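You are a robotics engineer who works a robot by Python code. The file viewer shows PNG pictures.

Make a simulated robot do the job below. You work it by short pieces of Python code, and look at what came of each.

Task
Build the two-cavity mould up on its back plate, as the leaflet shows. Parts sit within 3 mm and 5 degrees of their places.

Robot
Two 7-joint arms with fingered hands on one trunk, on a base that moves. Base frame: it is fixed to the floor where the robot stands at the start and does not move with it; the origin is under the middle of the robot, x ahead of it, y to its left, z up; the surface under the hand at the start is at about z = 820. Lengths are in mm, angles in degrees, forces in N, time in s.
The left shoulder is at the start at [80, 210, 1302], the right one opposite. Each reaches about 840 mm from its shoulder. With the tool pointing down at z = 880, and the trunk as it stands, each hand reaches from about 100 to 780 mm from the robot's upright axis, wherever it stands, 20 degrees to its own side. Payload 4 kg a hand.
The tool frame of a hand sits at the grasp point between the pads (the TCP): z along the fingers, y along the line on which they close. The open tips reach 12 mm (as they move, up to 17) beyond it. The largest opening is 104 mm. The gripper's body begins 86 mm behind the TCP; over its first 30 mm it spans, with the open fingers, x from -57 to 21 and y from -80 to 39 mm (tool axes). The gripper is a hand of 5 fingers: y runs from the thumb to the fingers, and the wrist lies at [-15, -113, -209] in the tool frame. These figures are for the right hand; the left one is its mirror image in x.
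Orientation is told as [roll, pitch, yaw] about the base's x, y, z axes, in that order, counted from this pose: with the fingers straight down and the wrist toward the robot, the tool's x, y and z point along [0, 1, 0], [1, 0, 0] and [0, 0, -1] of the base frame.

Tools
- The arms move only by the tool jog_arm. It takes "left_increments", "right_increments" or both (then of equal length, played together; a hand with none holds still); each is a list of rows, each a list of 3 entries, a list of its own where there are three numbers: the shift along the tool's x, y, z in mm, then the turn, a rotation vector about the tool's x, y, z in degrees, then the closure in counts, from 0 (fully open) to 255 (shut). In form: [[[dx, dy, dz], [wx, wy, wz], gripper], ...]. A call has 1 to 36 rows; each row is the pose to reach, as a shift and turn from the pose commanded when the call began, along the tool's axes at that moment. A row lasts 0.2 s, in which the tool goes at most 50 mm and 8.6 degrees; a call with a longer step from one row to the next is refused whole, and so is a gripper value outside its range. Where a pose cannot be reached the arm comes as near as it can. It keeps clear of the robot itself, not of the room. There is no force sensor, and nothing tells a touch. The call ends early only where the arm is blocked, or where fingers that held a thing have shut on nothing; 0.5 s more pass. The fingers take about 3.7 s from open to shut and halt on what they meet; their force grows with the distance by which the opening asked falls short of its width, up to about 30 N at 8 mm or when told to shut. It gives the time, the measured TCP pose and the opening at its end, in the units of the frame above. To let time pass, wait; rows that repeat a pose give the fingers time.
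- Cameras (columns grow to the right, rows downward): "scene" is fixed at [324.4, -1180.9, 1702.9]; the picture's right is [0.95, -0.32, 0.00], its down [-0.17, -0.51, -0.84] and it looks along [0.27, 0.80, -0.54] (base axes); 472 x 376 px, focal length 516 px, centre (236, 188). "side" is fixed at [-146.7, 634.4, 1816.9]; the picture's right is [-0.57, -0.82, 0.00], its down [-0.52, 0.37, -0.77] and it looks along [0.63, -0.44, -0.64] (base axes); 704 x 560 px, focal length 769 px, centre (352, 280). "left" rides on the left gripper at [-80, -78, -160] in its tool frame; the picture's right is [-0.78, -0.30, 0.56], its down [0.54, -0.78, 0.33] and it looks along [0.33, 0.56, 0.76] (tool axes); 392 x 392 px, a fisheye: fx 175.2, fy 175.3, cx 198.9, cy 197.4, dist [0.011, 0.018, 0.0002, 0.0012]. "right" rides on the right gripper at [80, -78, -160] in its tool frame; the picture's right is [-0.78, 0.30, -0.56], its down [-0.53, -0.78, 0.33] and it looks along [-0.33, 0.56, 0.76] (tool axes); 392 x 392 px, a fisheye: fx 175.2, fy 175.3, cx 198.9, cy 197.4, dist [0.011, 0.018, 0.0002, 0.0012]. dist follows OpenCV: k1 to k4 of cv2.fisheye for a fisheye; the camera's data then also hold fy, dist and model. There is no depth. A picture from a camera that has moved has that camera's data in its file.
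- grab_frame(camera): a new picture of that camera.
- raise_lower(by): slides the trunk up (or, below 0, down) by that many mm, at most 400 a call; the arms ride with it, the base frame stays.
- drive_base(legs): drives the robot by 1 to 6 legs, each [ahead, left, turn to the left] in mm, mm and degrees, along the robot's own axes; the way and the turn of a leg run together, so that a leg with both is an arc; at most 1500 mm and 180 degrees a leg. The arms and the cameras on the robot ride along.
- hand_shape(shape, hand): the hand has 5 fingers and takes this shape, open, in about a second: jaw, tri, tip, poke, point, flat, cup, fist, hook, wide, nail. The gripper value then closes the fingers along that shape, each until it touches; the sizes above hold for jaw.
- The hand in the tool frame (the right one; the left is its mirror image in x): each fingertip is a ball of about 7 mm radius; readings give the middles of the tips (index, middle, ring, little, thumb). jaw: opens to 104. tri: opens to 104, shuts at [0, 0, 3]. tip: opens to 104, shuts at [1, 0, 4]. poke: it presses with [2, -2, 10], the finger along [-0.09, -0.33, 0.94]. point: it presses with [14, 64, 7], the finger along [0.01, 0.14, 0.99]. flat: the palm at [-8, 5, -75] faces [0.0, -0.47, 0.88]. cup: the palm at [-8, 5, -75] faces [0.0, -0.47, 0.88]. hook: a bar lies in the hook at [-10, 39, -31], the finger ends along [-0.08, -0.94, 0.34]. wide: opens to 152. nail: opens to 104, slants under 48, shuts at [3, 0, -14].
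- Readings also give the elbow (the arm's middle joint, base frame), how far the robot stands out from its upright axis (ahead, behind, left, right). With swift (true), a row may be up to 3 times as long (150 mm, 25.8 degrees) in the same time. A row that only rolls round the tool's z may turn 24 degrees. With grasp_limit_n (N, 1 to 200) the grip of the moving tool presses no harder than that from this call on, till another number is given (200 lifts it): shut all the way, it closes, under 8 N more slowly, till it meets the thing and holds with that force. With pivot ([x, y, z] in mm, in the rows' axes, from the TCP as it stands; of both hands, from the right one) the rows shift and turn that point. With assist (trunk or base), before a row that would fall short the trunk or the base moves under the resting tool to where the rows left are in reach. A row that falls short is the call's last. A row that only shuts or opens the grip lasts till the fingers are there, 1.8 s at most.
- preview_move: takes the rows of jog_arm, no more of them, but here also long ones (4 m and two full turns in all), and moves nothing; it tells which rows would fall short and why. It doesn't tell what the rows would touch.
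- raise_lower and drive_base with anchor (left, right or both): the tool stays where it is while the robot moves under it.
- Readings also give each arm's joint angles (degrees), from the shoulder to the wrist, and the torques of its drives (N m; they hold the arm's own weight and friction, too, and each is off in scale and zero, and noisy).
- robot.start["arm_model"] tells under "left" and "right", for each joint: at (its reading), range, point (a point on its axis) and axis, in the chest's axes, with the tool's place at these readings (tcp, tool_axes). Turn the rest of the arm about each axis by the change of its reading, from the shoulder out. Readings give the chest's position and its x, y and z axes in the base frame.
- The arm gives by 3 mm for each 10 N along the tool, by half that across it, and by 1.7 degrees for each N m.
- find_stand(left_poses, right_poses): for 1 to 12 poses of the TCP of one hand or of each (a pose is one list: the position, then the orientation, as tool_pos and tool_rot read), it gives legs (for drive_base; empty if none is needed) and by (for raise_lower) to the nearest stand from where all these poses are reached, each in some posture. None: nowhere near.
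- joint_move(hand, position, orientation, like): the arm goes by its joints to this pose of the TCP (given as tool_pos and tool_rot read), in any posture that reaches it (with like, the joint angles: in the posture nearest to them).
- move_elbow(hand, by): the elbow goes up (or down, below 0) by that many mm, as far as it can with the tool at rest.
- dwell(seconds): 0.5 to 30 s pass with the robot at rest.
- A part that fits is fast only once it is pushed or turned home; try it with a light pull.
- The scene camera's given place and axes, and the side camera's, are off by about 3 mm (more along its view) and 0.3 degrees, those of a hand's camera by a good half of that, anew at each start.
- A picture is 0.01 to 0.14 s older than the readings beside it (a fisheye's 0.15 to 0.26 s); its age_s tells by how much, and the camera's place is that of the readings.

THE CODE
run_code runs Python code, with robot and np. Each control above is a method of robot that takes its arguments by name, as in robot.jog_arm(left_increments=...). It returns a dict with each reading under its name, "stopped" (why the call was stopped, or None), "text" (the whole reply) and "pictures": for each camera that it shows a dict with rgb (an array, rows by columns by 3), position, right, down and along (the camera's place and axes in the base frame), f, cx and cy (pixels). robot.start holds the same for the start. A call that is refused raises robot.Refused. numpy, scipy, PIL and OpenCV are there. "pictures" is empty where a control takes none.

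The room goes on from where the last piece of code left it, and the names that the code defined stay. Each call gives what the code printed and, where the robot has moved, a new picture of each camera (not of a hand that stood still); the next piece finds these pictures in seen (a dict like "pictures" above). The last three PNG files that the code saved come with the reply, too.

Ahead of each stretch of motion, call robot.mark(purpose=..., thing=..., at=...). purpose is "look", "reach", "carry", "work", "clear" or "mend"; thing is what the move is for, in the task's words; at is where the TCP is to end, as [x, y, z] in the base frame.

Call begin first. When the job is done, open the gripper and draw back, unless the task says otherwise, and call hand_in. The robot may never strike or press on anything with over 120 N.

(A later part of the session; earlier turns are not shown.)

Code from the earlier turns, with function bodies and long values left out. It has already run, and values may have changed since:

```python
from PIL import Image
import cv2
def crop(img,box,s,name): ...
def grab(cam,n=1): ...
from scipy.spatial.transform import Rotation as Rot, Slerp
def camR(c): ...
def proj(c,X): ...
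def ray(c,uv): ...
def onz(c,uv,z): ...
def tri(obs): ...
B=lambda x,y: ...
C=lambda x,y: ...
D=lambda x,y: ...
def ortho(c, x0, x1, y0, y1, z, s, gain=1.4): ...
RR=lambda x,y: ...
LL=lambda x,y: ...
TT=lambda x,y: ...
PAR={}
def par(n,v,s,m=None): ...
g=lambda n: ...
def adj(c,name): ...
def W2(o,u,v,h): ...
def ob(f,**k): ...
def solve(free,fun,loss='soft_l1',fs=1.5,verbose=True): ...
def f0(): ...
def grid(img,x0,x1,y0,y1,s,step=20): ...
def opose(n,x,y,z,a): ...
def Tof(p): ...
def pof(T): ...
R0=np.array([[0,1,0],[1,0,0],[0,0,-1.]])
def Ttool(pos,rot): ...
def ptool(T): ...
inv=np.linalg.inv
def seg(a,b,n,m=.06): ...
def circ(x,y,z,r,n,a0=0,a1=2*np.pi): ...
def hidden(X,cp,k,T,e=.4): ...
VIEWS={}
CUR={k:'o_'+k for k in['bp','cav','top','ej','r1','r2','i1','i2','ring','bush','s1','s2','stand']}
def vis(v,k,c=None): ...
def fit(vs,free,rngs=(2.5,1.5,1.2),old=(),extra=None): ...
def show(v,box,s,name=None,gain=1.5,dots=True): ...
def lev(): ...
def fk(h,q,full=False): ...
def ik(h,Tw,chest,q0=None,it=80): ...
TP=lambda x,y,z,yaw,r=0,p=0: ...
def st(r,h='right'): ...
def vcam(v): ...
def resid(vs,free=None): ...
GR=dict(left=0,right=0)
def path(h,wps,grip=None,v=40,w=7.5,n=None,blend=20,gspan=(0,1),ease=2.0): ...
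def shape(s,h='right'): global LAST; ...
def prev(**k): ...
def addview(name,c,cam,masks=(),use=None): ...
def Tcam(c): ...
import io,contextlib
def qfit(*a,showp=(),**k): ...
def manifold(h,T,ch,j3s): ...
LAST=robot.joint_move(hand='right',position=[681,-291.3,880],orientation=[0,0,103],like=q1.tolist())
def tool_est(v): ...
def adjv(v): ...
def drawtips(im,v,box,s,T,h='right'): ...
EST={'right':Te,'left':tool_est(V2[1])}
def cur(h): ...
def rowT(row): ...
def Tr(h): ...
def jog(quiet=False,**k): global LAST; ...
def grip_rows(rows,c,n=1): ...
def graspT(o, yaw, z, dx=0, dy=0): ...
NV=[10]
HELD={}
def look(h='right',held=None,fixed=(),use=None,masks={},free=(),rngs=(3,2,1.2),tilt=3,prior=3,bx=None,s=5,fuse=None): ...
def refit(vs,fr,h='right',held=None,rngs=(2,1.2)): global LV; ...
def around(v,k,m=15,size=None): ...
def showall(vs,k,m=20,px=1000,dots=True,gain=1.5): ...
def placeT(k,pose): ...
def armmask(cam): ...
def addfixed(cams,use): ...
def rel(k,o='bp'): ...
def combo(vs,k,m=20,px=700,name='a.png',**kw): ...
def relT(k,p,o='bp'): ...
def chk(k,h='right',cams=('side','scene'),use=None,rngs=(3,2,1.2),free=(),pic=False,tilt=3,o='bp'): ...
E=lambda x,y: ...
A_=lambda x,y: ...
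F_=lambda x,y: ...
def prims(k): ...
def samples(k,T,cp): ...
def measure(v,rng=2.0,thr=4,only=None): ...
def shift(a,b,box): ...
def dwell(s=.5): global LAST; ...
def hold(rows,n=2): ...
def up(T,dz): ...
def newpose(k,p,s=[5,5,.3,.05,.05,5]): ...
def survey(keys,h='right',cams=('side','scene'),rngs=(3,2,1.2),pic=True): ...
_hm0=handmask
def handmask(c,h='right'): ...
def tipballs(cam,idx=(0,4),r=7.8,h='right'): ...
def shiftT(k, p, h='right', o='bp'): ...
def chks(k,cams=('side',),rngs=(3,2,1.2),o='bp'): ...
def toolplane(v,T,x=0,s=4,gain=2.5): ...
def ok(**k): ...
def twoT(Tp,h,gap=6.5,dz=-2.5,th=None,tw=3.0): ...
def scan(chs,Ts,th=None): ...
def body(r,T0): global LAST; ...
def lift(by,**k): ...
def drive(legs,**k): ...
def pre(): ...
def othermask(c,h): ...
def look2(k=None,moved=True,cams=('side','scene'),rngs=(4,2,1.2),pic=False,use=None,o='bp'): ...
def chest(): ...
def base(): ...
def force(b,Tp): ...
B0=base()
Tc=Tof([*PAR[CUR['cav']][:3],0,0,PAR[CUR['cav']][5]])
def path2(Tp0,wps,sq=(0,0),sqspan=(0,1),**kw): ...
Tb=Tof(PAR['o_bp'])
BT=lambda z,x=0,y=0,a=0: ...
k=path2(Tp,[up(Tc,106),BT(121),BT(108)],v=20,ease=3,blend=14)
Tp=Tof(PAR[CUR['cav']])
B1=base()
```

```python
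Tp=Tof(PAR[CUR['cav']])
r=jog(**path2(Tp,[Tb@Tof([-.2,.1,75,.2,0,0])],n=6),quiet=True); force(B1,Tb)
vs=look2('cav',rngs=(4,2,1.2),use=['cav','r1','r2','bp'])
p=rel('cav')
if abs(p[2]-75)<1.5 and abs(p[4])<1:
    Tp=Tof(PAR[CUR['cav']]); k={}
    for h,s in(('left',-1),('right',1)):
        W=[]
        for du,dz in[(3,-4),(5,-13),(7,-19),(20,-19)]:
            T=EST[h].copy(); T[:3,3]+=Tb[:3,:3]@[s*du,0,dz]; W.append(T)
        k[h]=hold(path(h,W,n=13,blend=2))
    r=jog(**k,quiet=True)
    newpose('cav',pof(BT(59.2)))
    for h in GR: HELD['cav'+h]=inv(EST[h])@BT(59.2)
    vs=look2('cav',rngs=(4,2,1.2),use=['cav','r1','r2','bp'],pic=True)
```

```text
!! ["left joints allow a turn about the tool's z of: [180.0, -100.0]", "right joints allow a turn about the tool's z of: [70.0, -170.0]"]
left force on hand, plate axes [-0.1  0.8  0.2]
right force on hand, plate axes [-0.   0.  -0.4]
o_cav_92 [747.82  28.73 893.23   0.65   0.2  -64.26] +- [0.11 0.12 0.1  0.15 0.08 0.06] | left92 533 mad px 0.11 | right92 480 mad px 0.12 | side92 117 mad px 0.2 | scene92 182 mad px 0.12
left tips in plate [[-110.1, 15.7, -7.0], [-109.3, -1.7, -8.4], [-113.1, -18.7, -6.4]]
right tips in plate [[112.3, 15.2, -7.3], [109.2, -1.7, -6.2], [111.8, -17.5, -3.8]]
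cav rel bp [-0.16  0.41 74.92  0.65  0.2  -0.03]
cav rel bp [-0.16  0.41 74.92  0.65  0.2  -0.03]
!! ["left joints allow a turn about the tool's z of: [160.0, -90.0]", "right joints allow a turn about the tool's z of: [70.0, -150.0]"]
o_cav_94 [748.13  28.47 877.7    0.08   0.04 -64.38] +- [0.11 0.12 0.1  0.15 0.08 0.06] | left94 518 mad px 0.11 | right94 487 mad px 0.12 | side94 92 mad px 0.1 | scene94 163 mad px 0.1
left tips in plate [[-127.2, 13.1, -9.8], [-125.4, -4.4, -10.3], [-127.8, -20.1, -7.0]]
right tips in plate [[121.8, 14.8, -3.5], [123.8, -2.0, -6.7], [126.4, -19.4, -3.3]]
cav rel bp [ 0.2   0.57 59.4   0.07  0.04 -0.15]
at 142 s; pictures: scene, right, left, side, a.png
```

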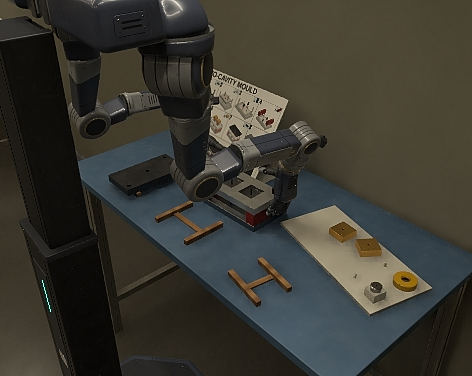

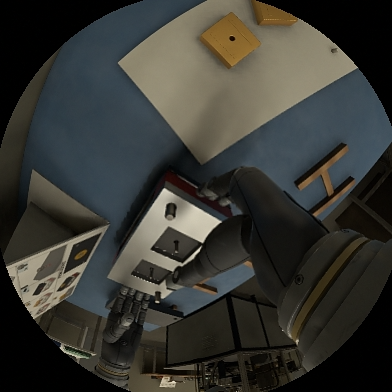

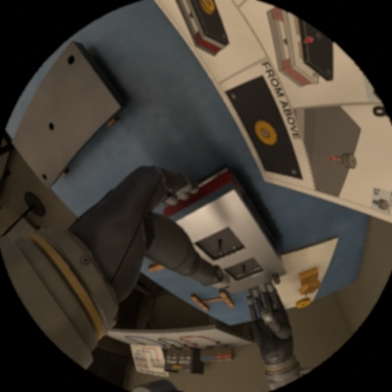

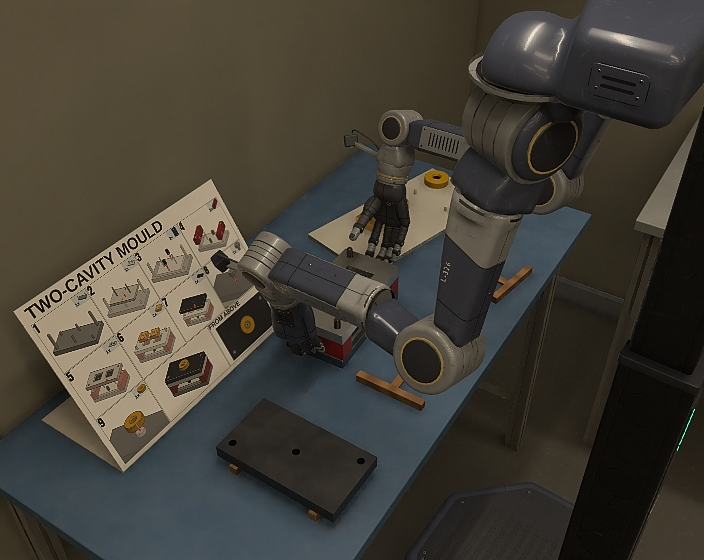

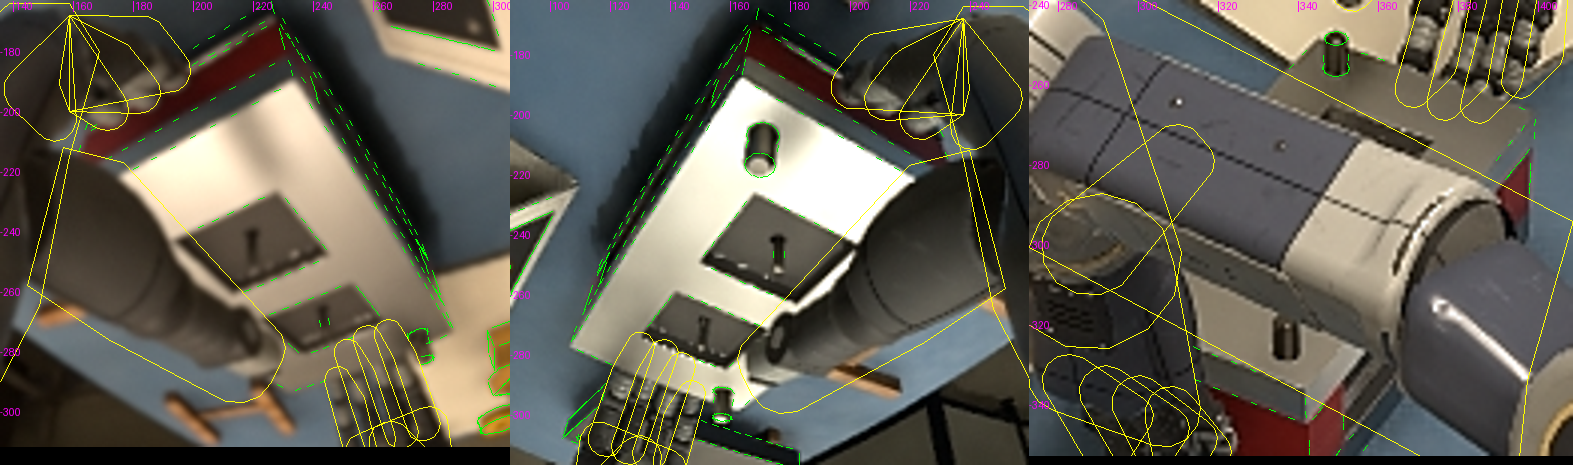

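```python
def rect(v,T,x0,x1,y0,y1,z,s,gain=1.5,stretch=False):
    Y,X=np.meshgrid(np.arange(y1,y0,-1/s),np.arange(x0,x1,1/s),indexing='ij'); Pw=np.stack([X,Y,X*0+z],-1)@T[:3,:3].T+T[:3,3]
    uv=(proj(vcam(v),Pw)-.5).astype(np.float32); o=cv2.remap(v['c']['f32'],uv[...,0],uv[...,1],cv2.INTER_CUBIC)
    if stretch: gr=o.mean(2); m=np.median(gr); return np.clip(np.dstack([(gr/m-1)*700+128]*3),0,255).astype(np.uint8)
    return np.clip(o*gain,0,255).astype(np.uint8)
rows=[]
for k in('i1','i2'):
    T=Tof(PAR[CUR[k]]); cand=[]
    for n,v in VIEWS.items():
        if v['cam']=='right' and k in v['meas'] and len(v['meas'][k][0])>45: cand.append((np.linalg.norm(v['c']['position']-T[:3,3]),n))
    cand=sorted(cand); sel=[]
    for d,n in cand:
        if not sel or d-sel[-1][0]>.5: sel.append((d,n))
    print(sel[:5]); rows.append(np.hstack([rect(VIEWS[n],T,-30,30,-30,30,20,5,stretch=True) for d,n in sel[:5]]))
Image.fromarray(np.vstack(rows)).save('a.png')
Tl=Tof(PAR['o_leaf']); best=[]
for n,v in VIEWS.items():
    if v['cam']=='right':
        c=vcam(v); uv=proj(c,(Tl@np.array([[-230,50,0,1],[-125,50,0,1],[-125,140,0,1],[-230,140,0,1]]).T).T[:,:3])
        if np.hypot(uv[:,0]-199,uv[:,1]-197).max()<203 and uv[:,1].max()<160: best.append((cv2.contourArea(np.float32(uv)),n))
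best=sorted(best)[::-1]; print(best[:5])
Image.fromarray(np.hstack([rect(VIEWS[n],Tl,-235,-120,45,145,0,6,1.4) for a,n in best[:1]]+[rect(VIEWS['side0'],Tl,-235,-120,45,145,0,6,1.4)])).save('b.png')
```

```text
[(np.float64(240.82840331817252), 'right69'), (np.float64(265.4714588618107), 'right94'), (np.float64(268.4410057232982), 'right67'), (np.float64(279.378408653214), 'right18'), (np.float64(285.97866467280335), 'right57')]
[(np.float64(229.41947768435253), 'right47'), (np.float64(254.57548254653446), 'right32'), (np.float64(280.70529687164657), 'right18'), (np.float64(325.1445233964414), 'right58'), (np.float64(340.9688889433542), 'right57')]
[(318.41809912241297, 'right2'), (289.8778442185139, 'right3'), (286.4235771354288, 'right11'), (285.6092275234405, 'right12')]
at 142 s; pictures: a.png, b.png
```

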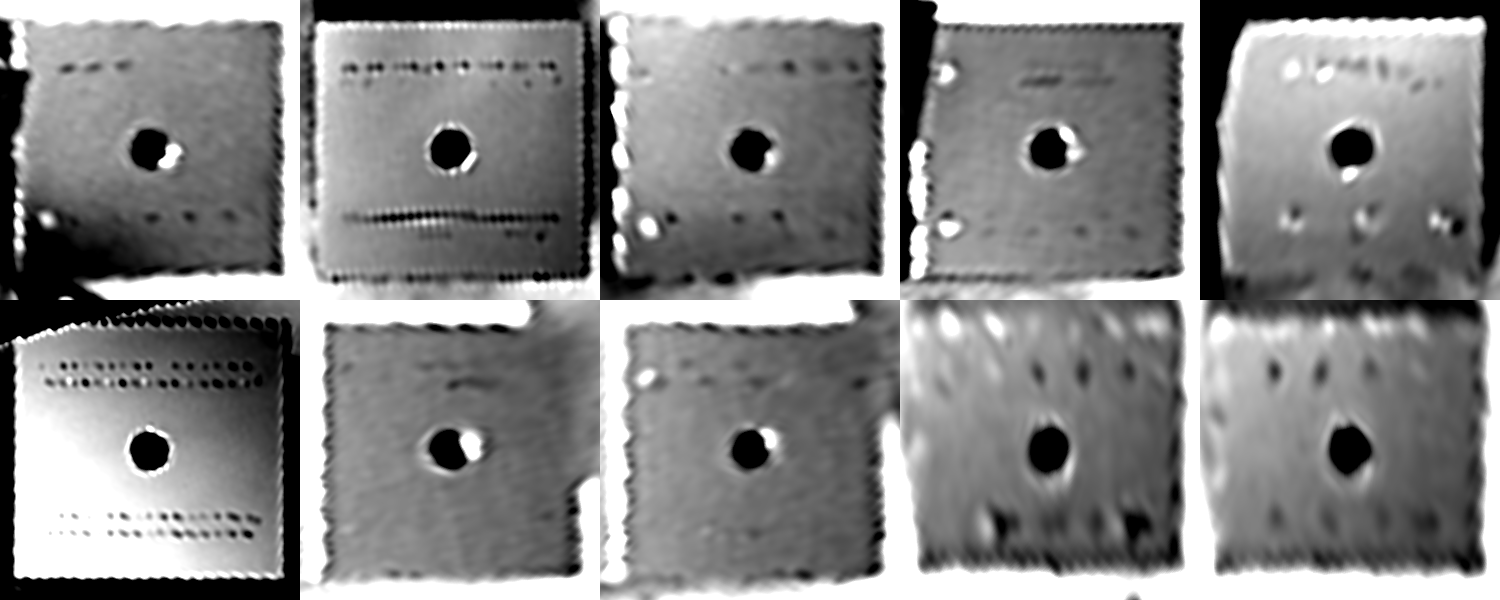

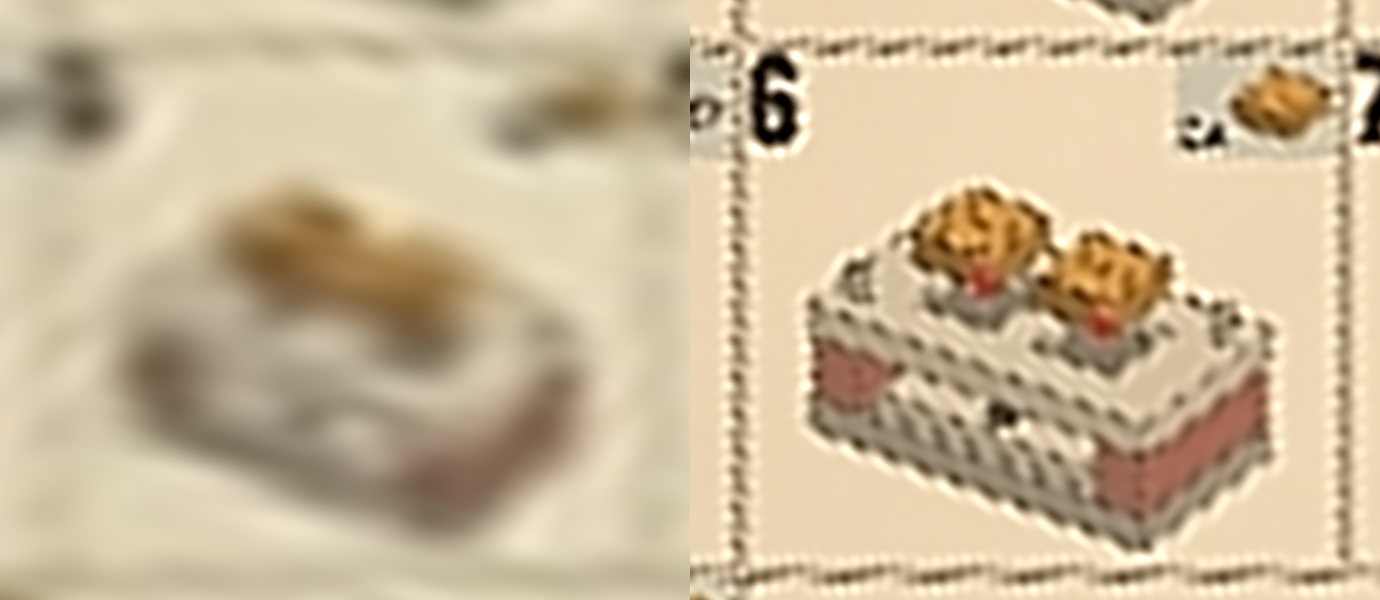

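```python
Image.fromarray(np.hstack([rect(VIEWS[n],Tl,-215,-120,80,145,0,6,1.4) for n in['right13','right33','right82']])).save('b.png')
def mv(T,d): T=T.copy(); T[:3,3]+=Tb[:3,:3]@d; return T
i1=PAR[CUR['i1']]; Tg=graspT(i1,i1[5]+1,847.5,dx=-3)
robot.mark(purpose='reach',thing='first insert',at=Tg[:3,3].round().tolist())
rr=path('right',[mv(EST['right'],[30,0,25]),TP(945,-185,925,5,p=6),up(Tg,32)],grip=126,ease=3,blend=14); n=len(rr)
rl=path('left',[mv(EST['left'],[-95,-10,35])],n=8); rl=hold(rl,n-8)
k=dict(left=hold(rl),right=hold(rr)); ok(**k)
r=jog(**k)
vs=survey(['i1','i2']); print(pof(inv(EST['right'])@Tof(PAR[CUR['i1']])))
```

```text
t 146.8 stopped None left [665.0, 203.4, 956.7] [5.1, 61.4, 123.7] w 99.3 q [75.4, 23.9, -64.8, 80.4, 46.0, -93.9, 89.3] tq [-0.33, 7.35, 1.69, 5.64, 0.42, -0.09, 0.02] chest [358.5, -173.2, 1412.6] elb [332.3, 162.0, 1132.7]
  tips [[-6.1, 59.5, 2.7], [11.5, 60.2, 4.0], [27.1, 59.5, -0.1], [42.7, 57.0, -18.8], [-0.4, -58.3, 2.8]]
  est [664.03 205.33 956.68   5.22  61.22 123.49]
t 146.8 stopped None right [964.9, -195.4, 880.9] [-0.2, -0.1, 16.6] w 75.0 q [-8.7, 18.4, 17.5, 62.8, -1.9, -43.3, -6.1] tq [-0.4, 8.98, -0.32, 6.73, -0.03, 0.83, 0.0] chest [358.5, -173.2, 1412.6] elb [564.0, -303.2, 1120.4]
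  tips [[5.9, 45.2, 4.3], [-10.9, 45.6, 3.9], [-27.2, 47.1, 0.2], [-42.7, 44.7, -12.9], [-0.3, -46.9, 2.6]]
  est [ 964.86 -195.21  879.5     0.      0.     16.92]
!! ["left joints allow a turn about the tool's z of: [160.0, -80.0]", "right joints allow a turn about the tool's z of: [100.0, -80.0]"]
i1 [ 965.89 -197.8   827.41    0.02   -0.02   15.96] moved [0.15 0.28 0.03] n 177 mad 0.13
i2 [ 996.6  -280.55  827.39   -0.01    0.02  -14.08] moved [ 0.11  0.13 -0.38] n 105 mad 0.11
tool [ 965.27 -195.36  880.21   -0.28   -0.02   16.64]
[  -2.25   -0.12   52.82 -179.71    0.     90.68]
at 147 s; pictures: scene, right, left, side, b.png
```

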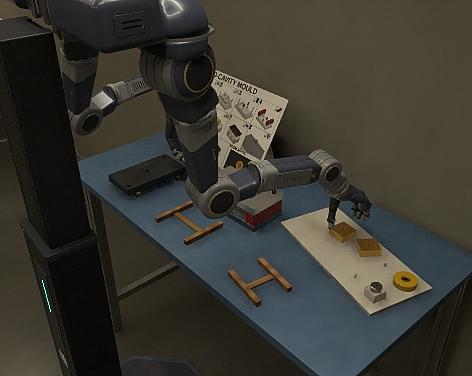

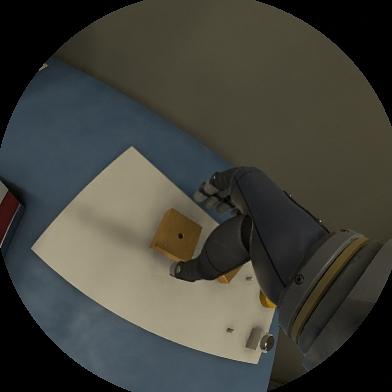

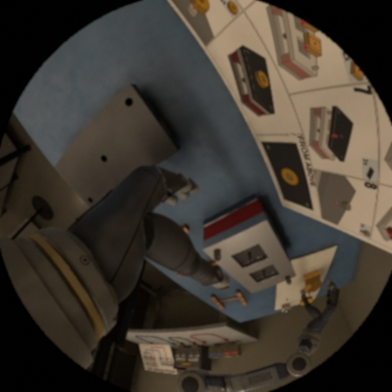

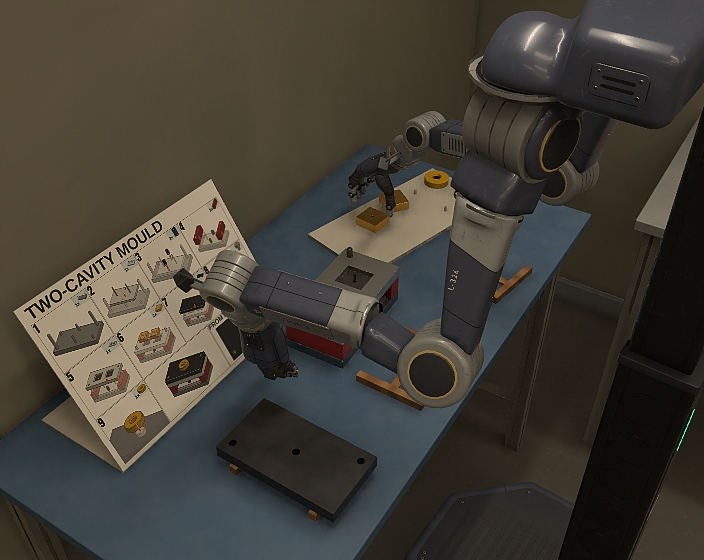

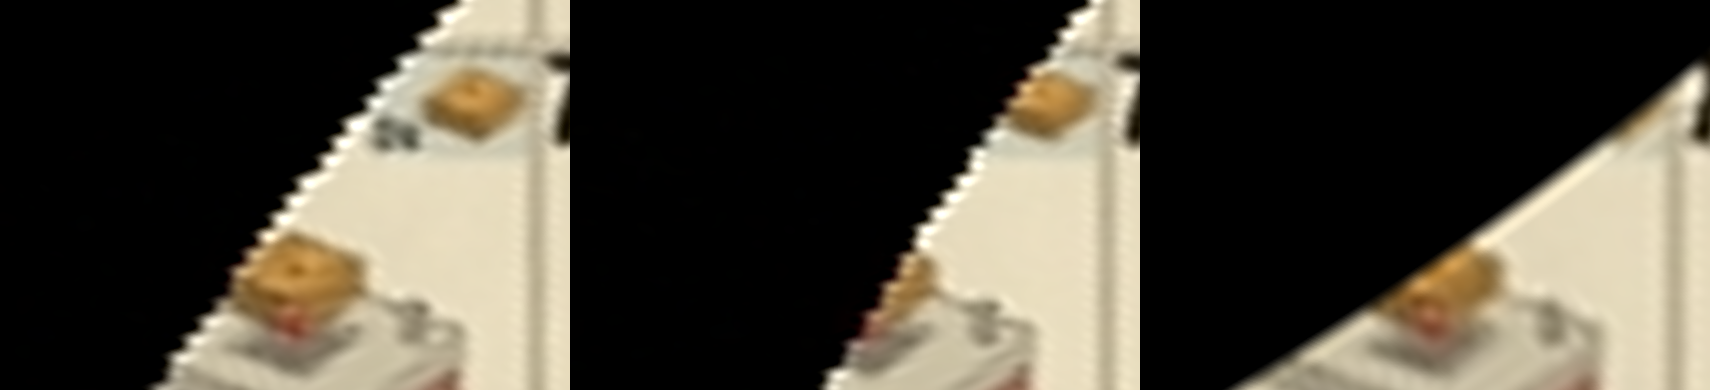

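```python
def chk2(k,cams=('side','scene'),use=None,rngs=(4,2,1.2),pic=False,o='cav',left=True):
    f=io.StringIO()
    with contextlib.redirect_stdout(f):
        vs=look('right',held=k,fixed=cams,masks={c:armmask(c) for c in cams},rngs=rngs,fuse=use or [k,o])
        if left:
            c=grab('left',3); v=addview('left%d'%NV[0],c,'left',_hm0(c,'left')+othermask(c,'left')); fit([v],['v_'+v['name']],rngs=(3,1.5))
    f=io.StringIO()
    with contextlib.redirect_stdout(f): vs=refit(vs+([v] if left else []),LV[1]+(['v_'+v['name']] if left else []),'right',k,(1.5,1.2))
    print(' | '.join(l for l in f.getvalue().split('\n') if l and not l.startswith('v_'))); p=rel(k,o)
    if pic: combo(vs,k,8,420,gain=1.8)
    return vs
i1=PAR[CUR['i1']]; Tg=graspT(i1,i1[5]+1,844.8,dx=-6)
r=jog(right=grip_rows(hold(path('right',[Tg],n=5,grip=142),1),255,2),grasp_limit_n=22)
assert 44<LAST['right_grip_width']<58
HELD['i1']=inv(EST['right'])@Tof(i1); vs=look(held='i1',prior=2,tilt=1)
Th=relT('i1',[-40,0,37,0,0,90],'cav'); T0=EST['right']
robot.mark(purpose='carry',thing='first insert',at=up(Th,-27)[:3,3].round().tolist())
r=jog(right=hold(path('right',[up(T0,15)],n=3),1))
assert 44<LAST['right_grip_width']<58
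r=jog(right=hold(path('right',[up(T0,75),TP(900,-125,955,20),up(Th,24),Th],v=34,ease=3,blend=14)))
vs=chk2('i1',pic=True,rngs=(5,3,2,1.2))
```

```text
t 149.4 stopped None right [963.2, -190.7, 845.7] [-0.3, -0.1, 17.1] w 47.4 q [-8.1, 19.6, 17.3, 54.3, -1.9, -36.1, -6.9] tq [0.1, 10.39, -0.25, 6.17, 0.06, 0.89, -0.05] chest [357.5, -172.5, 1412.1] elb [571.0, -304.2, 1125.3]
  tips [[4.1, 32.2, 4.2], [-10.2, 32.5, 3.1], [-28.2, 31.6, -0.1], [-43.0, 28.9, -11.5], [-0.2, -31.7, 2.8]]
  est [ 964.14 -192.06  844.8     0.      0.     16.96]
!! ["right joints allow a turn about the tool's z of: [80.0, -70.0]"]
v_right98 [ 0.05 -0.28  1.56 -0.    0.03  0.04] +- [0.48 0.28 0.21 0.08 0.09 0.05]
o_i1_98 [ 966.43 -197.65  825.89    0.67   -0.87   15.47] +- [0.69 0.36 1.1  0.51 0.78 0.4 ]
right98 122 mad px 0.12
tool est [ 963.26 -191.43  843.77   -0.34   -0.04   17.11] was [ 964.14 -192.06  844.8     0.      0.     16.96]
i1 in tool [  -6.77    1.19   17.92 -178.98    0.82   91.64]
t 150.6 stopped None right [963.3, -190.6, 861.1] [0.1, -0.2, 17.2] w 45.5 q [-8.4, 18.7, 17.1, 58.5, -1.1, -39.4, -6.9] tq [0.08, 12.03, -0.49, 8.56, 0.17, 1.28, -0.05] chest [359.2, -172.1, 1412.0] elb [566.3, -302.5, 1122.6]
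  tips [[5.7, 33.5, 4.2], [-12.8, 32.4, 4.0], [-26.9, 31.7, -0.6], [-43.6, 27.9, -12.4], [-0.2, -31.7, 2.8]]
  est [ 963.26 -191.43  858.77   -0.34   -0.04   17.11]
!! ["right joints allow a turn about the tool's z of: [90.0, -80.0]"]
t 155.3 stopped None right [726.8, 69.4, 937.8] [-0.5, 0.7, 27.1] w 45.5 q [-48.1, 18.4, -2.7, 73.2, -25.7, -65.9, 48.1] tq [-0.09, 11.28, -0.03, 7.78, -0.97, 1.01, -0.01] chest [358.1, -170.9, 1412.0] elb [528.6, -274.9, 1121.2]
  tips [[5.6, 31.8, 3.3], [-11.1, 32.0, 3.7], [-26.9, 31.7, -0.6], [-43.6, 27.9, -12.4], [0.9, -32.2, 2.7]]
  est [726.72  70.34 932.55  -0.95   0.77  27.25]
!! ["right joints allow a turn about the tool's z of: [90.0, -140.0]"]
o_i1_99 [729.93  63.98 919.67  -0.97   0.06  25.53] +- [0.29 0.19 0.19 0.47 0.68 0.35] | right99 386 mad px 0.12 | side99 33 mad px 0.1 | scene99 146 mad px 0.1 | left99 512 mad px 0.1 | tool est [726.65  69.75 936.8   -0.58   0.89  27.21] was [726.58  69.78 936.92  -0.59   0.91  27.19] | i1 in tool [ -6.45   0.54  17.19 179.64   0.8   91.69]
i1 rel cav [-39.92  -0.99  41.94  -1.01   0.14  89.91]
at 155 s; pictures: scene, right, side, a.png
```

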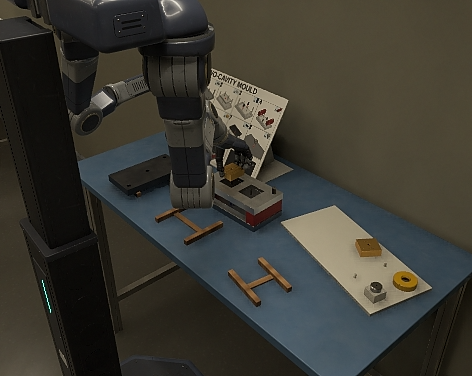

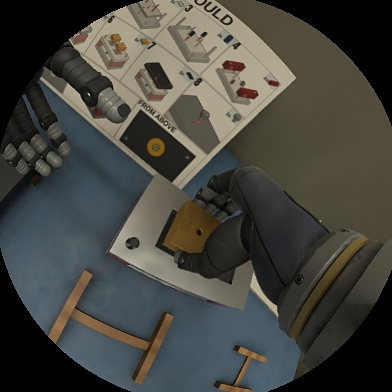

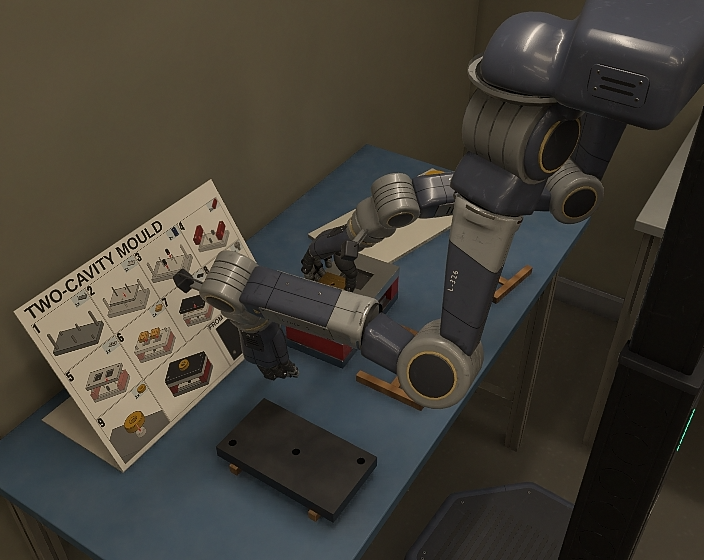

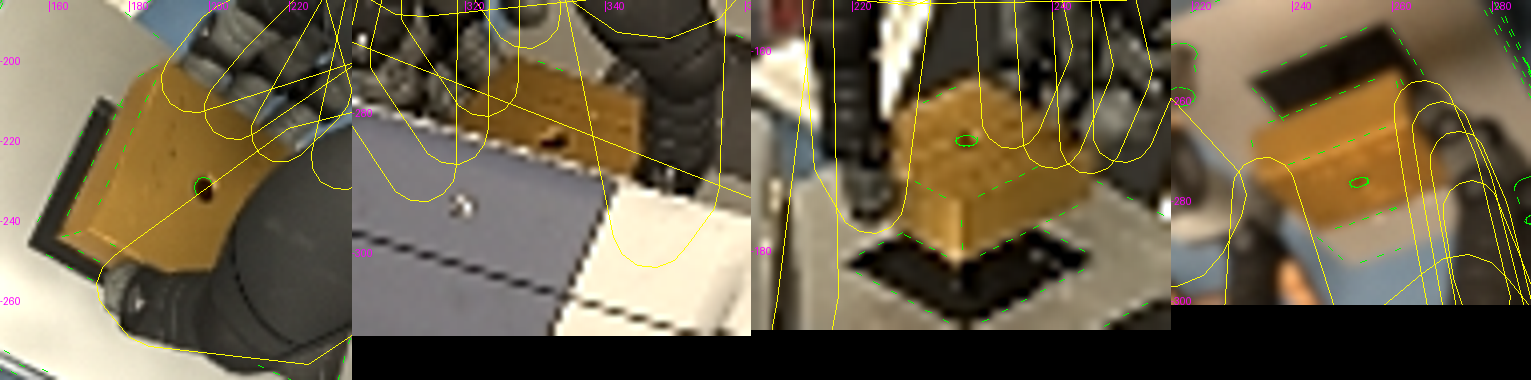

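```python
def put_insert(k,u):
    r=jog(right=hold(path('right',[relT(k,[u,-.1,32,0,0,90],'cav'),relT(k,[u,-.1,22.5,0,0,90],'cav')],n=7,blend=2)),quiet=True)
    vs=chk2(k); p=pof(inv(Tof(PAR[CUR['cav']]))@Tof(PAR[CUR[k]]))
    if p[2]<24.5 and abs(p[3])<2 and abs(p[4])<2:
        r=jog(right=hold(path('right',[relT(k,[u,0,21,0,0,90],'cav'),relT(k,[u,0,12.5,0,0,90],'cav')],n=6,blend=1)))
        vs=chk2(k,pic=True)
put_insert('i1',-40)
```

```text
!! ["right joints allow a turn about the tool's z of: [80.0, -130.0]"]
o_i1_100 [731.82  63.17 898.61  -0.65  -0.24  26.39] +- [0.31 0.2  0.22 0.45 0.8  0.36] | right100 373 mad px 0.12 | side100 30 mad px 0.1 | scene100 145 mad px 0.1 | left100 510 mad px 0.11 | tool est [728.21  69.21 916.38   0.23   0.78  27.27] was [728.13  69.18 916.52   0.23   0.81  27.27] | i1 in tool [ -7.1    0.68  17.73 179.14   1.02  90.88]
i1 rel cav [-38.35   0.33  20.88  -0.69  -0.16  90.77]
t 158.8 stopped None right [727.4, 70.7, 911.1] [1.0, 0.1, 26.7] w 45.5 q [-47.7, 17.5, -2.6, 69.1, -26.4, -60.1, 51.4] tq [-0.94, 7.87, -0.44, 5.65, -0.12, 0.43, 0.06] chest [357.7, -171.6, 1412.8] elb [528.0, -278.6, 1122.1]
  tips [[5.6, 31.8, 3.3], [-11.1, 32.0, 3.7], [-26.9, 31.7, -0.6], [-43.6, 27.9, -12.4], [-0.7, -31.6, 3.0]]
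  est [727.43  70.44 908.08   0.92   0.93  26.52]
!! ["right joints allow a turn about the tool's z of: [80.0, -130.0]"]
o_i1_101 [730.38  64.73 893.82   1.21  -0.12  25.83] +- [0.44 0.26 0.24 0.67 0.94 0.4 ] | right101 358 mad px 0.11 | side101 29 mad px 0.1 | scene101 123 mad px 0.1 | left101 545 mad px 0.12 | tool est [727.62  70.46 910.75   1.1    0.34  26.79] was [727.52  70.47 910.86   1.11   0.37  26.78] | i1 in tool [  -6.68   -0.02   16.8  -179.88    0.48   90.96]
i1 rel cav [-40.38  -0.3   16.09   1.17  -0.04  90.21]
at 159 s; pictures: scene, right, side, a.png
```

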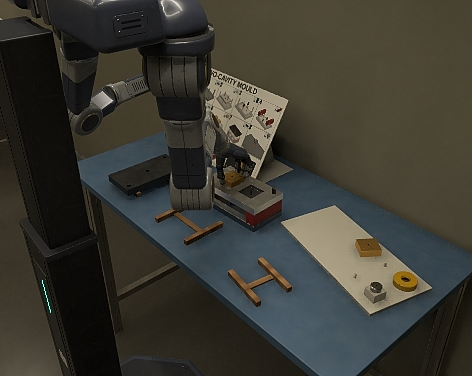

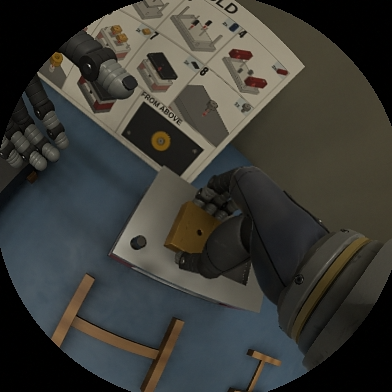

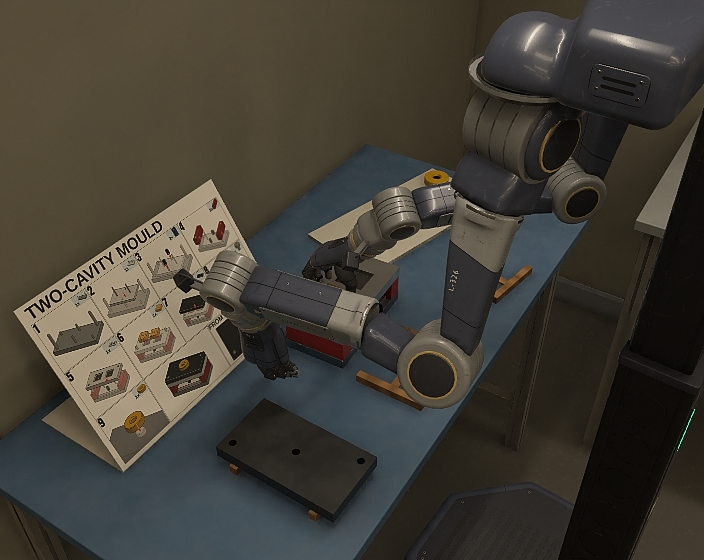

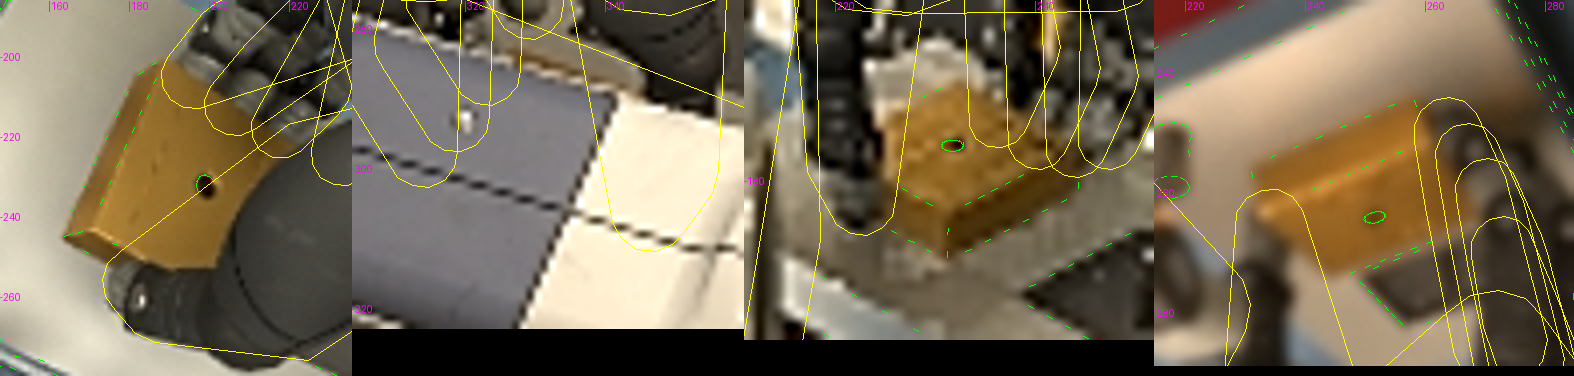

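```python
robot.mark(purpose='clear',thing='first insert',at=up(EST['right'],40)[:3,3].round().tolist())
r=jog(right=[[[0,0,-.7],[0,0,0],142]]*3)
HELD['i1']=inv(EST['right'])@Tof(PAR[CUR['cav']])@Tof([-40,0,12,0,0,90])
vs=chk2('i1',pic=True,rngs=(5,3,2,1.2))
```

```text
t 160.7 stopped None right [726.9, 71.0, 912.8] [1.0, 0.1, 26.7] w 69.7 q [-47.8, 17.6, -2.7, 69.1, -26.4, -60.2, 51.4] tq [-0.17, 7.62, 0.03, 4.77, -0.25, 0.21, -0.04] chest [356.9, -172.8, 1411.1] elb [529.4, -277.2, 1120.6]
  tips [[5.2, 40.7, 3.5], [-11.1, 46.4, 3.9], [-28.0, 40.4, 0.1], [-43.2, 42.8, -11.7], [1.2, -41.9, 2.5]]
  est [727.63  70.45 911.45   1.1    0.34  26.79]
!! ["right joints allow a turn about the tool's z of: [80.0, -130.0]"]
o_i1_102 [730.03  64.15 887.42  -0.77  -0.32  25.67] +- [0.25 0.23 0.18 0.51 0.52 0.45] | right102 368 mad px 0.1 | side102 30 mad px 0.1 | scene102 139 mad px 0.1 | left102 549 mad px 0.1 | tool est [726.47  70.91 911.08   1.05   0.33  26.77] was [726.47  70.89 911.14   1.07   0.36  26.77] | i1 in tool [ -8.07   0.27  23.51 178.19   0.67  91.09]
i1 rel cav [-40.    -0.88   9.69  -0.81  -0.24  90.05]
at 161 s; pictures: scene, right, side, a.png
```

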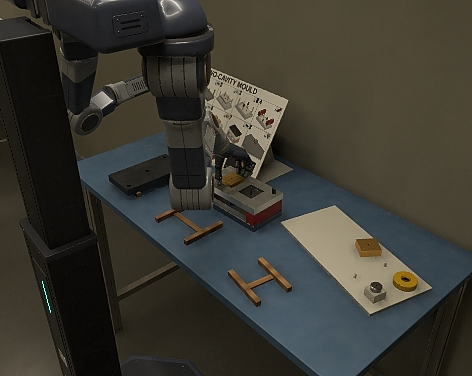

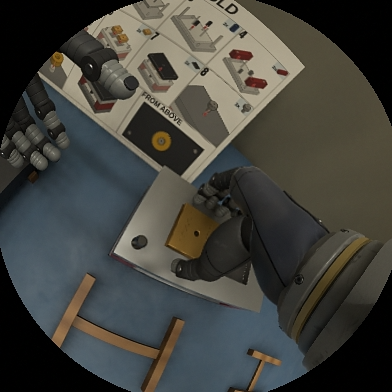

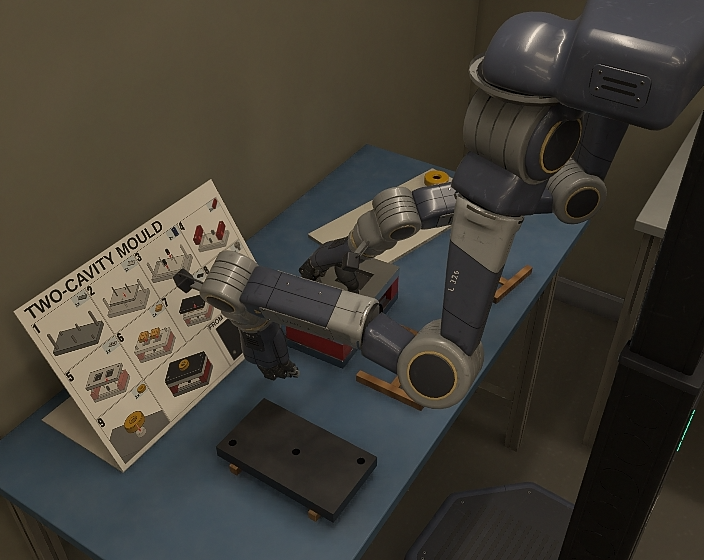

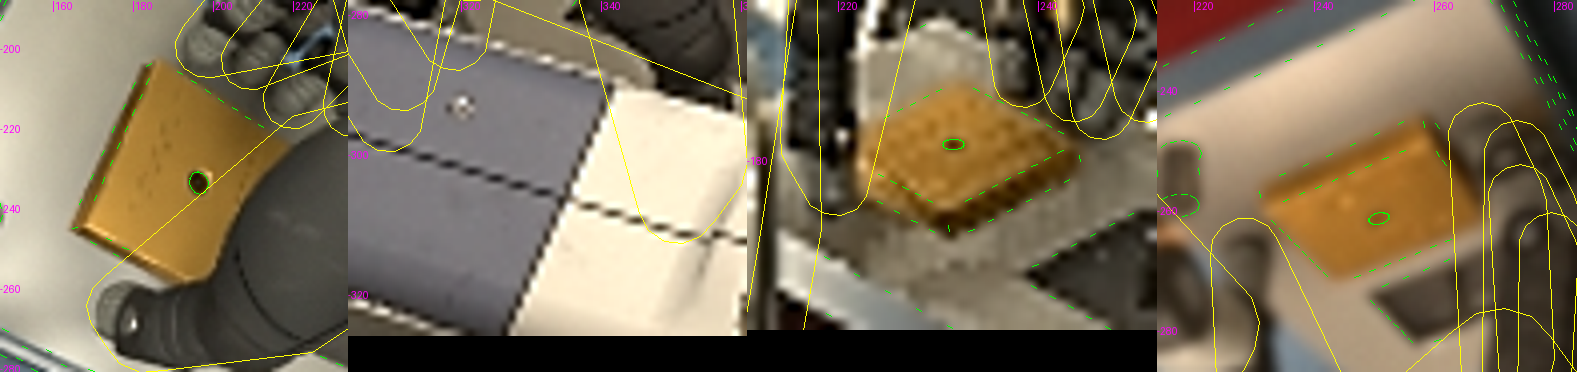

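```python
EST['right']=up(EST['right'],-2)
i2=PAR[CUR['i2']]; Tg=graspT(i2,i2[5]+1,846.5,dx=-8)
robot.mark(purpose='reach',thing='second insert',at=Tg[:3,3].round().tolist())
r=jog(right=hold(path('right',[up(EST['right'],42),TP(965,-240,945,-10),up(Tg,32)],grip=126,ease=3,blend=14)))
vs=survey(['i2','i1']); rel('i1','cav'); d=pof(inv(EST['right'])@Tof(PAR[CUR['i2']])); print(d)
```

```text
t 164.7 stopped None right [997.6, -273.0, 879.0] [-0.1, 0.5, -13.1] w 75.2 q [-5.7, 22.9, 21.2, 57.2, -25.2, -45.1, 28.5] tq [-0.43, 9.76, -0.78, 6.69, -0.35, 0.76, 0.01] chest [357.5, -172.5, 1410.7] elb [587.6, -298.0, 1127.4]
  tips [[5.7, 44.8, 4.0], [-10.9, 44.9, 4.2], [-27.5, 46.1, -0.3], [-41.6, 44.5, -13.3], [-0.5, -46.1, 3.0]]
  est [ 998.41 -272.76  878.5    -0.     -0.    -13.08]
!! ["right joints allow a turn about the tool's z of: [70.0, -90.0]"]
i2 [ 996.67 -280.66  827.4    -0.01    0.02  -13.33] moved [ 0.07 -0.11  0.75] n 171 mad 0.2
i1 [730.03  64.15 887.42  -0.77  -0.32  25.67] moved [0. 0. 0.] n 1 mad 0.0
tool [ 999.14 -274.58  877.29   -0.18    0.45  -13.26]
i1 rel cav [-40.    -0.88   9.69  -0.81  -0.24  90.05]
[  -6.33   -0.62   49.92 -179.83    0.43   90.07]
at 165 s; pictures: scene, right, side
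```

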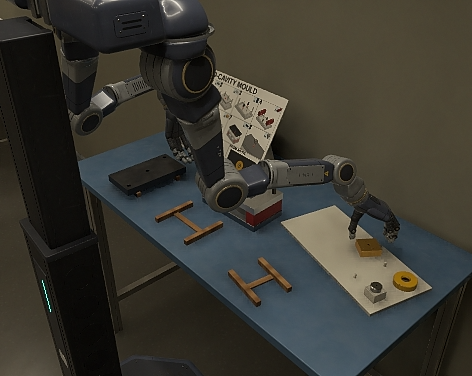

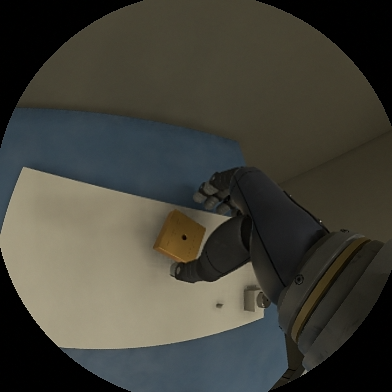

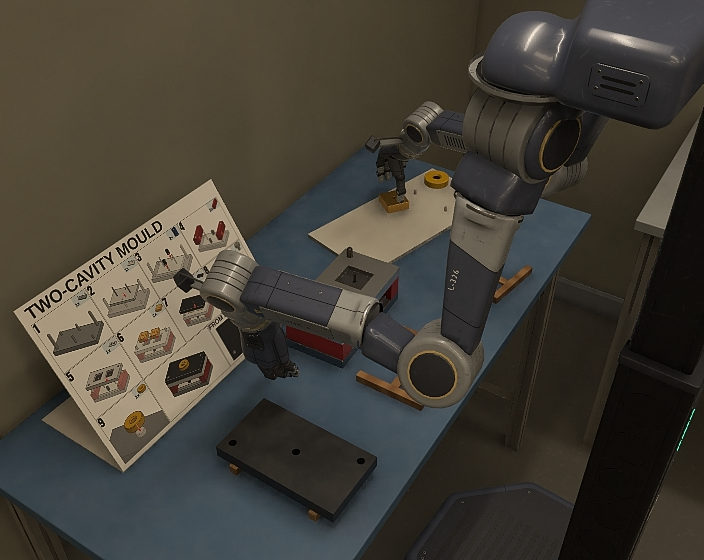

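```python
i2=PAR[CUR['i2']]; Tg=graspT(i2,-12.7,845.2,dx=-8)
r=jog(right=grip_rows(hold(path('right',[Tg],n=5,grip=142),1),255,2),grasp_limit_n=22)
assert 44<LAST['right_grip_width']<58
HELD['i2']=Tof([-8,.4,18,179.7,.7,91.5]); T0=EST['right']
Th=relT('i2',[40,0,38,0,0,90],'cav')
robot.mark(purpose='carry',thing='second insert',at=up(Th,-24)[:3,3].round().tolist())
r=jog(right=hold(path('right',[up(T0,15)],n=3),1))
assert 44<LAST['right_grip_width']<58 and LAST['right_joint torques'][3]>7.3
r=jog(right=hold(path('right',[up(T0,75),TP(930,-195,955,0),up(Th,24),Th],v=34,ease=3,blend=14)))
vs=chk2('i2',pic=True,rngs=(5,3,2,1.2))
```

```text
t 167.5 stopped None right [997.7, -272.2, 847.2] [-0.3, 0.0, -12.6] w 46.6 q [-4.7, 23.7, 21.0, 49.8, -28.1, -38.5, 31.4] tq [0.01, 10.83, -0.55, 6.39, -0.33, 0.83, -0.02] chest [357.4, -172.5, 1410.7] elb [590.1, -298.3, 1130.3]
  tips [[6.7, 33.1, 3.9], [-10.4, 32.5, 3.9], [-26.8, 32.3, 0.3], [-42.3, 28.6, -12.0], [-0.3, -31.6, 2.7]]
  est [ 998.43 -272.85  845.2     0.     -0.    -12.7 ]
!! ["right joints allow a turn about the tool's z of: [60.0, -80.0]"]
t 168.6 stopped None right [997.8, -272.3, 861.4] [-0.3, 0.1, -12.6] w 46.3 q [-5.3, 23.0, 20.9, 53.6, -26.5, -41.5, 30.0] tq [-0.1, 12.93, -0.86, 7.91, -0.57, 1.3, 0.04] chest [359.0, -173.2, 1412.2] elb [588.3, -300.7, 1130.2]
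  tips [[6.7, 33.1, 3.9], [-10.4, 32.5, 3.9], [-26.8, 32.3, 0.3], [-42.3, 28.6, -12.0], [1.5, -31.7, 3.2]]
  est [ 998.43 -272.85  860.2     0.     -0.    -12.7 ]
!! ["right joints allow a turn about the tool's z of: [60.0, -90.0]"]
t 172.5 stopped None right [760.8, 0.1, 933.2] [0.2, 0.6, 27.0] w 45.4 q [-39.3, 8.9, -0.7, 83.4, -20.8, -61.9, 37.4] tq [-0.15, 9.24, 0.04, 8.51, -0.74, 1.08, -0.03] chest [357.8, -171.5, 1411.9] elb [514.1, -325.7, 1113.4]
  tips [[6.7, 33.1, 3.9], [-10.7, 31.9, 4.1], [-28.1, 32.2, 0.9], [-42.3, 28.6, -12.0], [-0.3, -31.8, 2.4]]
  est [761.61  -0.72 933.73   0.36   0.61  27.13]
!! ["right joints allow a turn about the tool's z of: [130.0, -170.0]"]
o_i2_106 [764.03  -6.04 914.7    1.82   0.34  26.33] +- [0.27 0.19 0.16 0.38 0.62 0.37] | right106 345 mad px 0.1 | side106 76 mad px 0.1 | scene106 127 mad px 0.1 | left106 507 mad px 0.1 | tool est [760.76   0.29 932.69   0.21   0.88  27.11] was [760.74   0.27 932.73   0.21   0.88  27.1 ] | i2 in tool [  -7.19    0.3    17.96 -178.38    0.53   90.77]
i2 rel cav [37.96 -0.54 37.03  1.78  0.42 90.71]
at 173 s; pictures: scene, right, side, a.png
```

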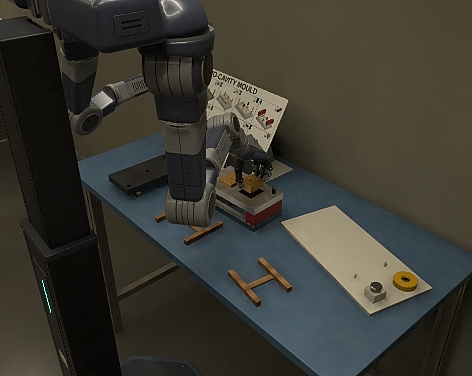

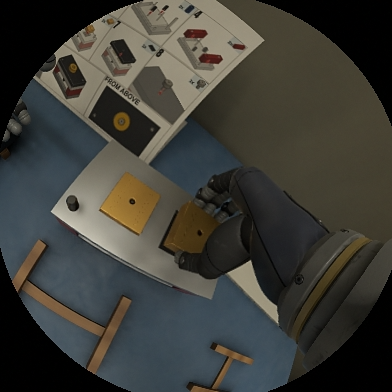

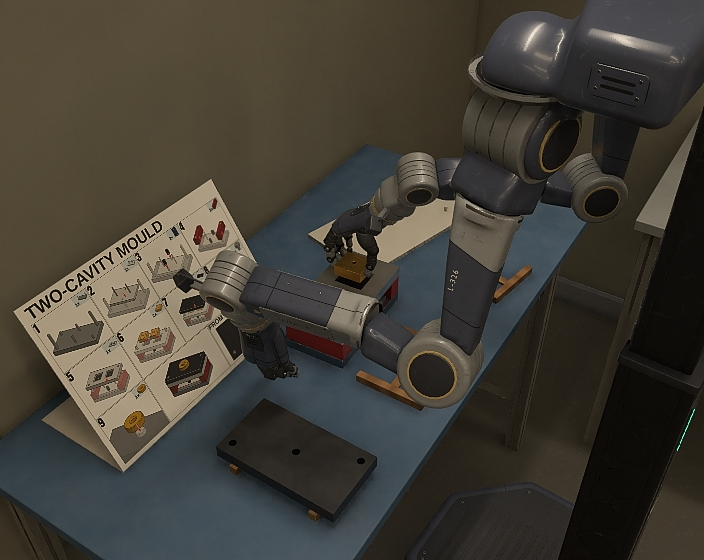

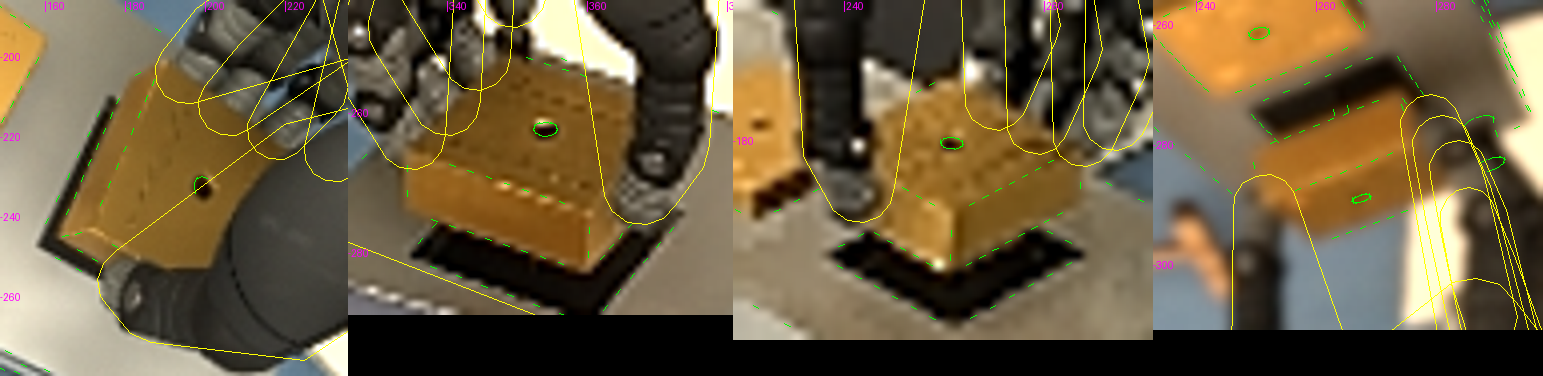

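```python
k='i2'
r=jog(right=hold(path('right',[relT(k,[39.9,-.2,31,.7,0,90],'cav'),relT(k,[39.9,-.2,22.5,.7,0,90],'cav')],n=7,blend=2)),quiet=True)
vs=chk2(k); p=pof(inv(Tof(PAR[CUR['cav']]))@Tof(PAR[CUR[k]]))
if p[2]<24.5 and abs(p[3])<2 and abs(p[4])<2:
    r=jog(right=hold(path('right',[relT(k,[40,0,21.3,p[3]/2,p[4]/2,90],'cav'),relT(k,[40,0,14.8,p[3]/2,p[4]/2,90],'cav')],n=5,blend=1)))
    vs=chk2(k)
```

```text
!! ["right joints allow a turn about the tool's z of: [120.0, -160.0]"]
o_i2_107 [765.04  -8.46 901.09   0.89  -0.6   25.69] +- [0.28 0.2  0.17 0.39 0.63 0.36] | right107 337 mad px 0.11 | side107 68 mad px 0.14 | scene107 120 mad px 0.1 | left107 490 mad px 0.11 | tool est [761.86  -2.18 918.49  -0.49   0.34  26.54] was [761.84  -2.18 918.52  -0.49   0.34  26.53] | i2 in tool [  -6.89    0.14   17.46 -178.62    0.94   90.86]
i2 rel cav [40.59 -0.69 23.42  0.84 -0.52 90.07]
t 175.9 stopped None right [762.1, -1.2, 912.7] [-1.1, 0.1, 26.5] w 45.4 q [-39.7, 8.8, -1.2, 79.2, -23.8, -58.6, 40.6] tq [-0.02, 8.07, 0.06, 7.53, -0.77, 0.75, -0.02] chest [357.6, -171.6, 1411.9] elb [516.0, -322.8, 1113.2]
  tips [[6.1, 32.3, 3.7], [-10.7, 31.9, 4.1], [-28.3, 32.1, -0.2], [-42.3, 28.6, -12.0], [-0.3, -31.8, 2.4]]
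  est [762.26  -1.18 909.82  -0.9    0.61  26.46]
!! ["right joints allow a turn about the tool's z of: [110.0, -150.0]"]
o_i2_108 [764.43  -7.1  893.28   1.63   0.69  26.09] +- [0.35 0.26 0.21 0.44 0.73 0.37] | right108 324 mad px 0.1 | side108 56 mad px 0.13 | scene108 101 mad px 0.1 | left108 482 mad px 0.11 | tool est [761.82  -0.48 911.19  -1.12   0.29  26.65] was [761.82  -0.48 911.17  -1.13   0.29  26.65] | i2 in tool [  -6.73   -0.54   18.05 -177.24   -0.41   90.56]
i2 rel cav [39.11 -0.66 15.6   1.59  0.77 90.46]
at 176 s; pictures: scene, right, side
```

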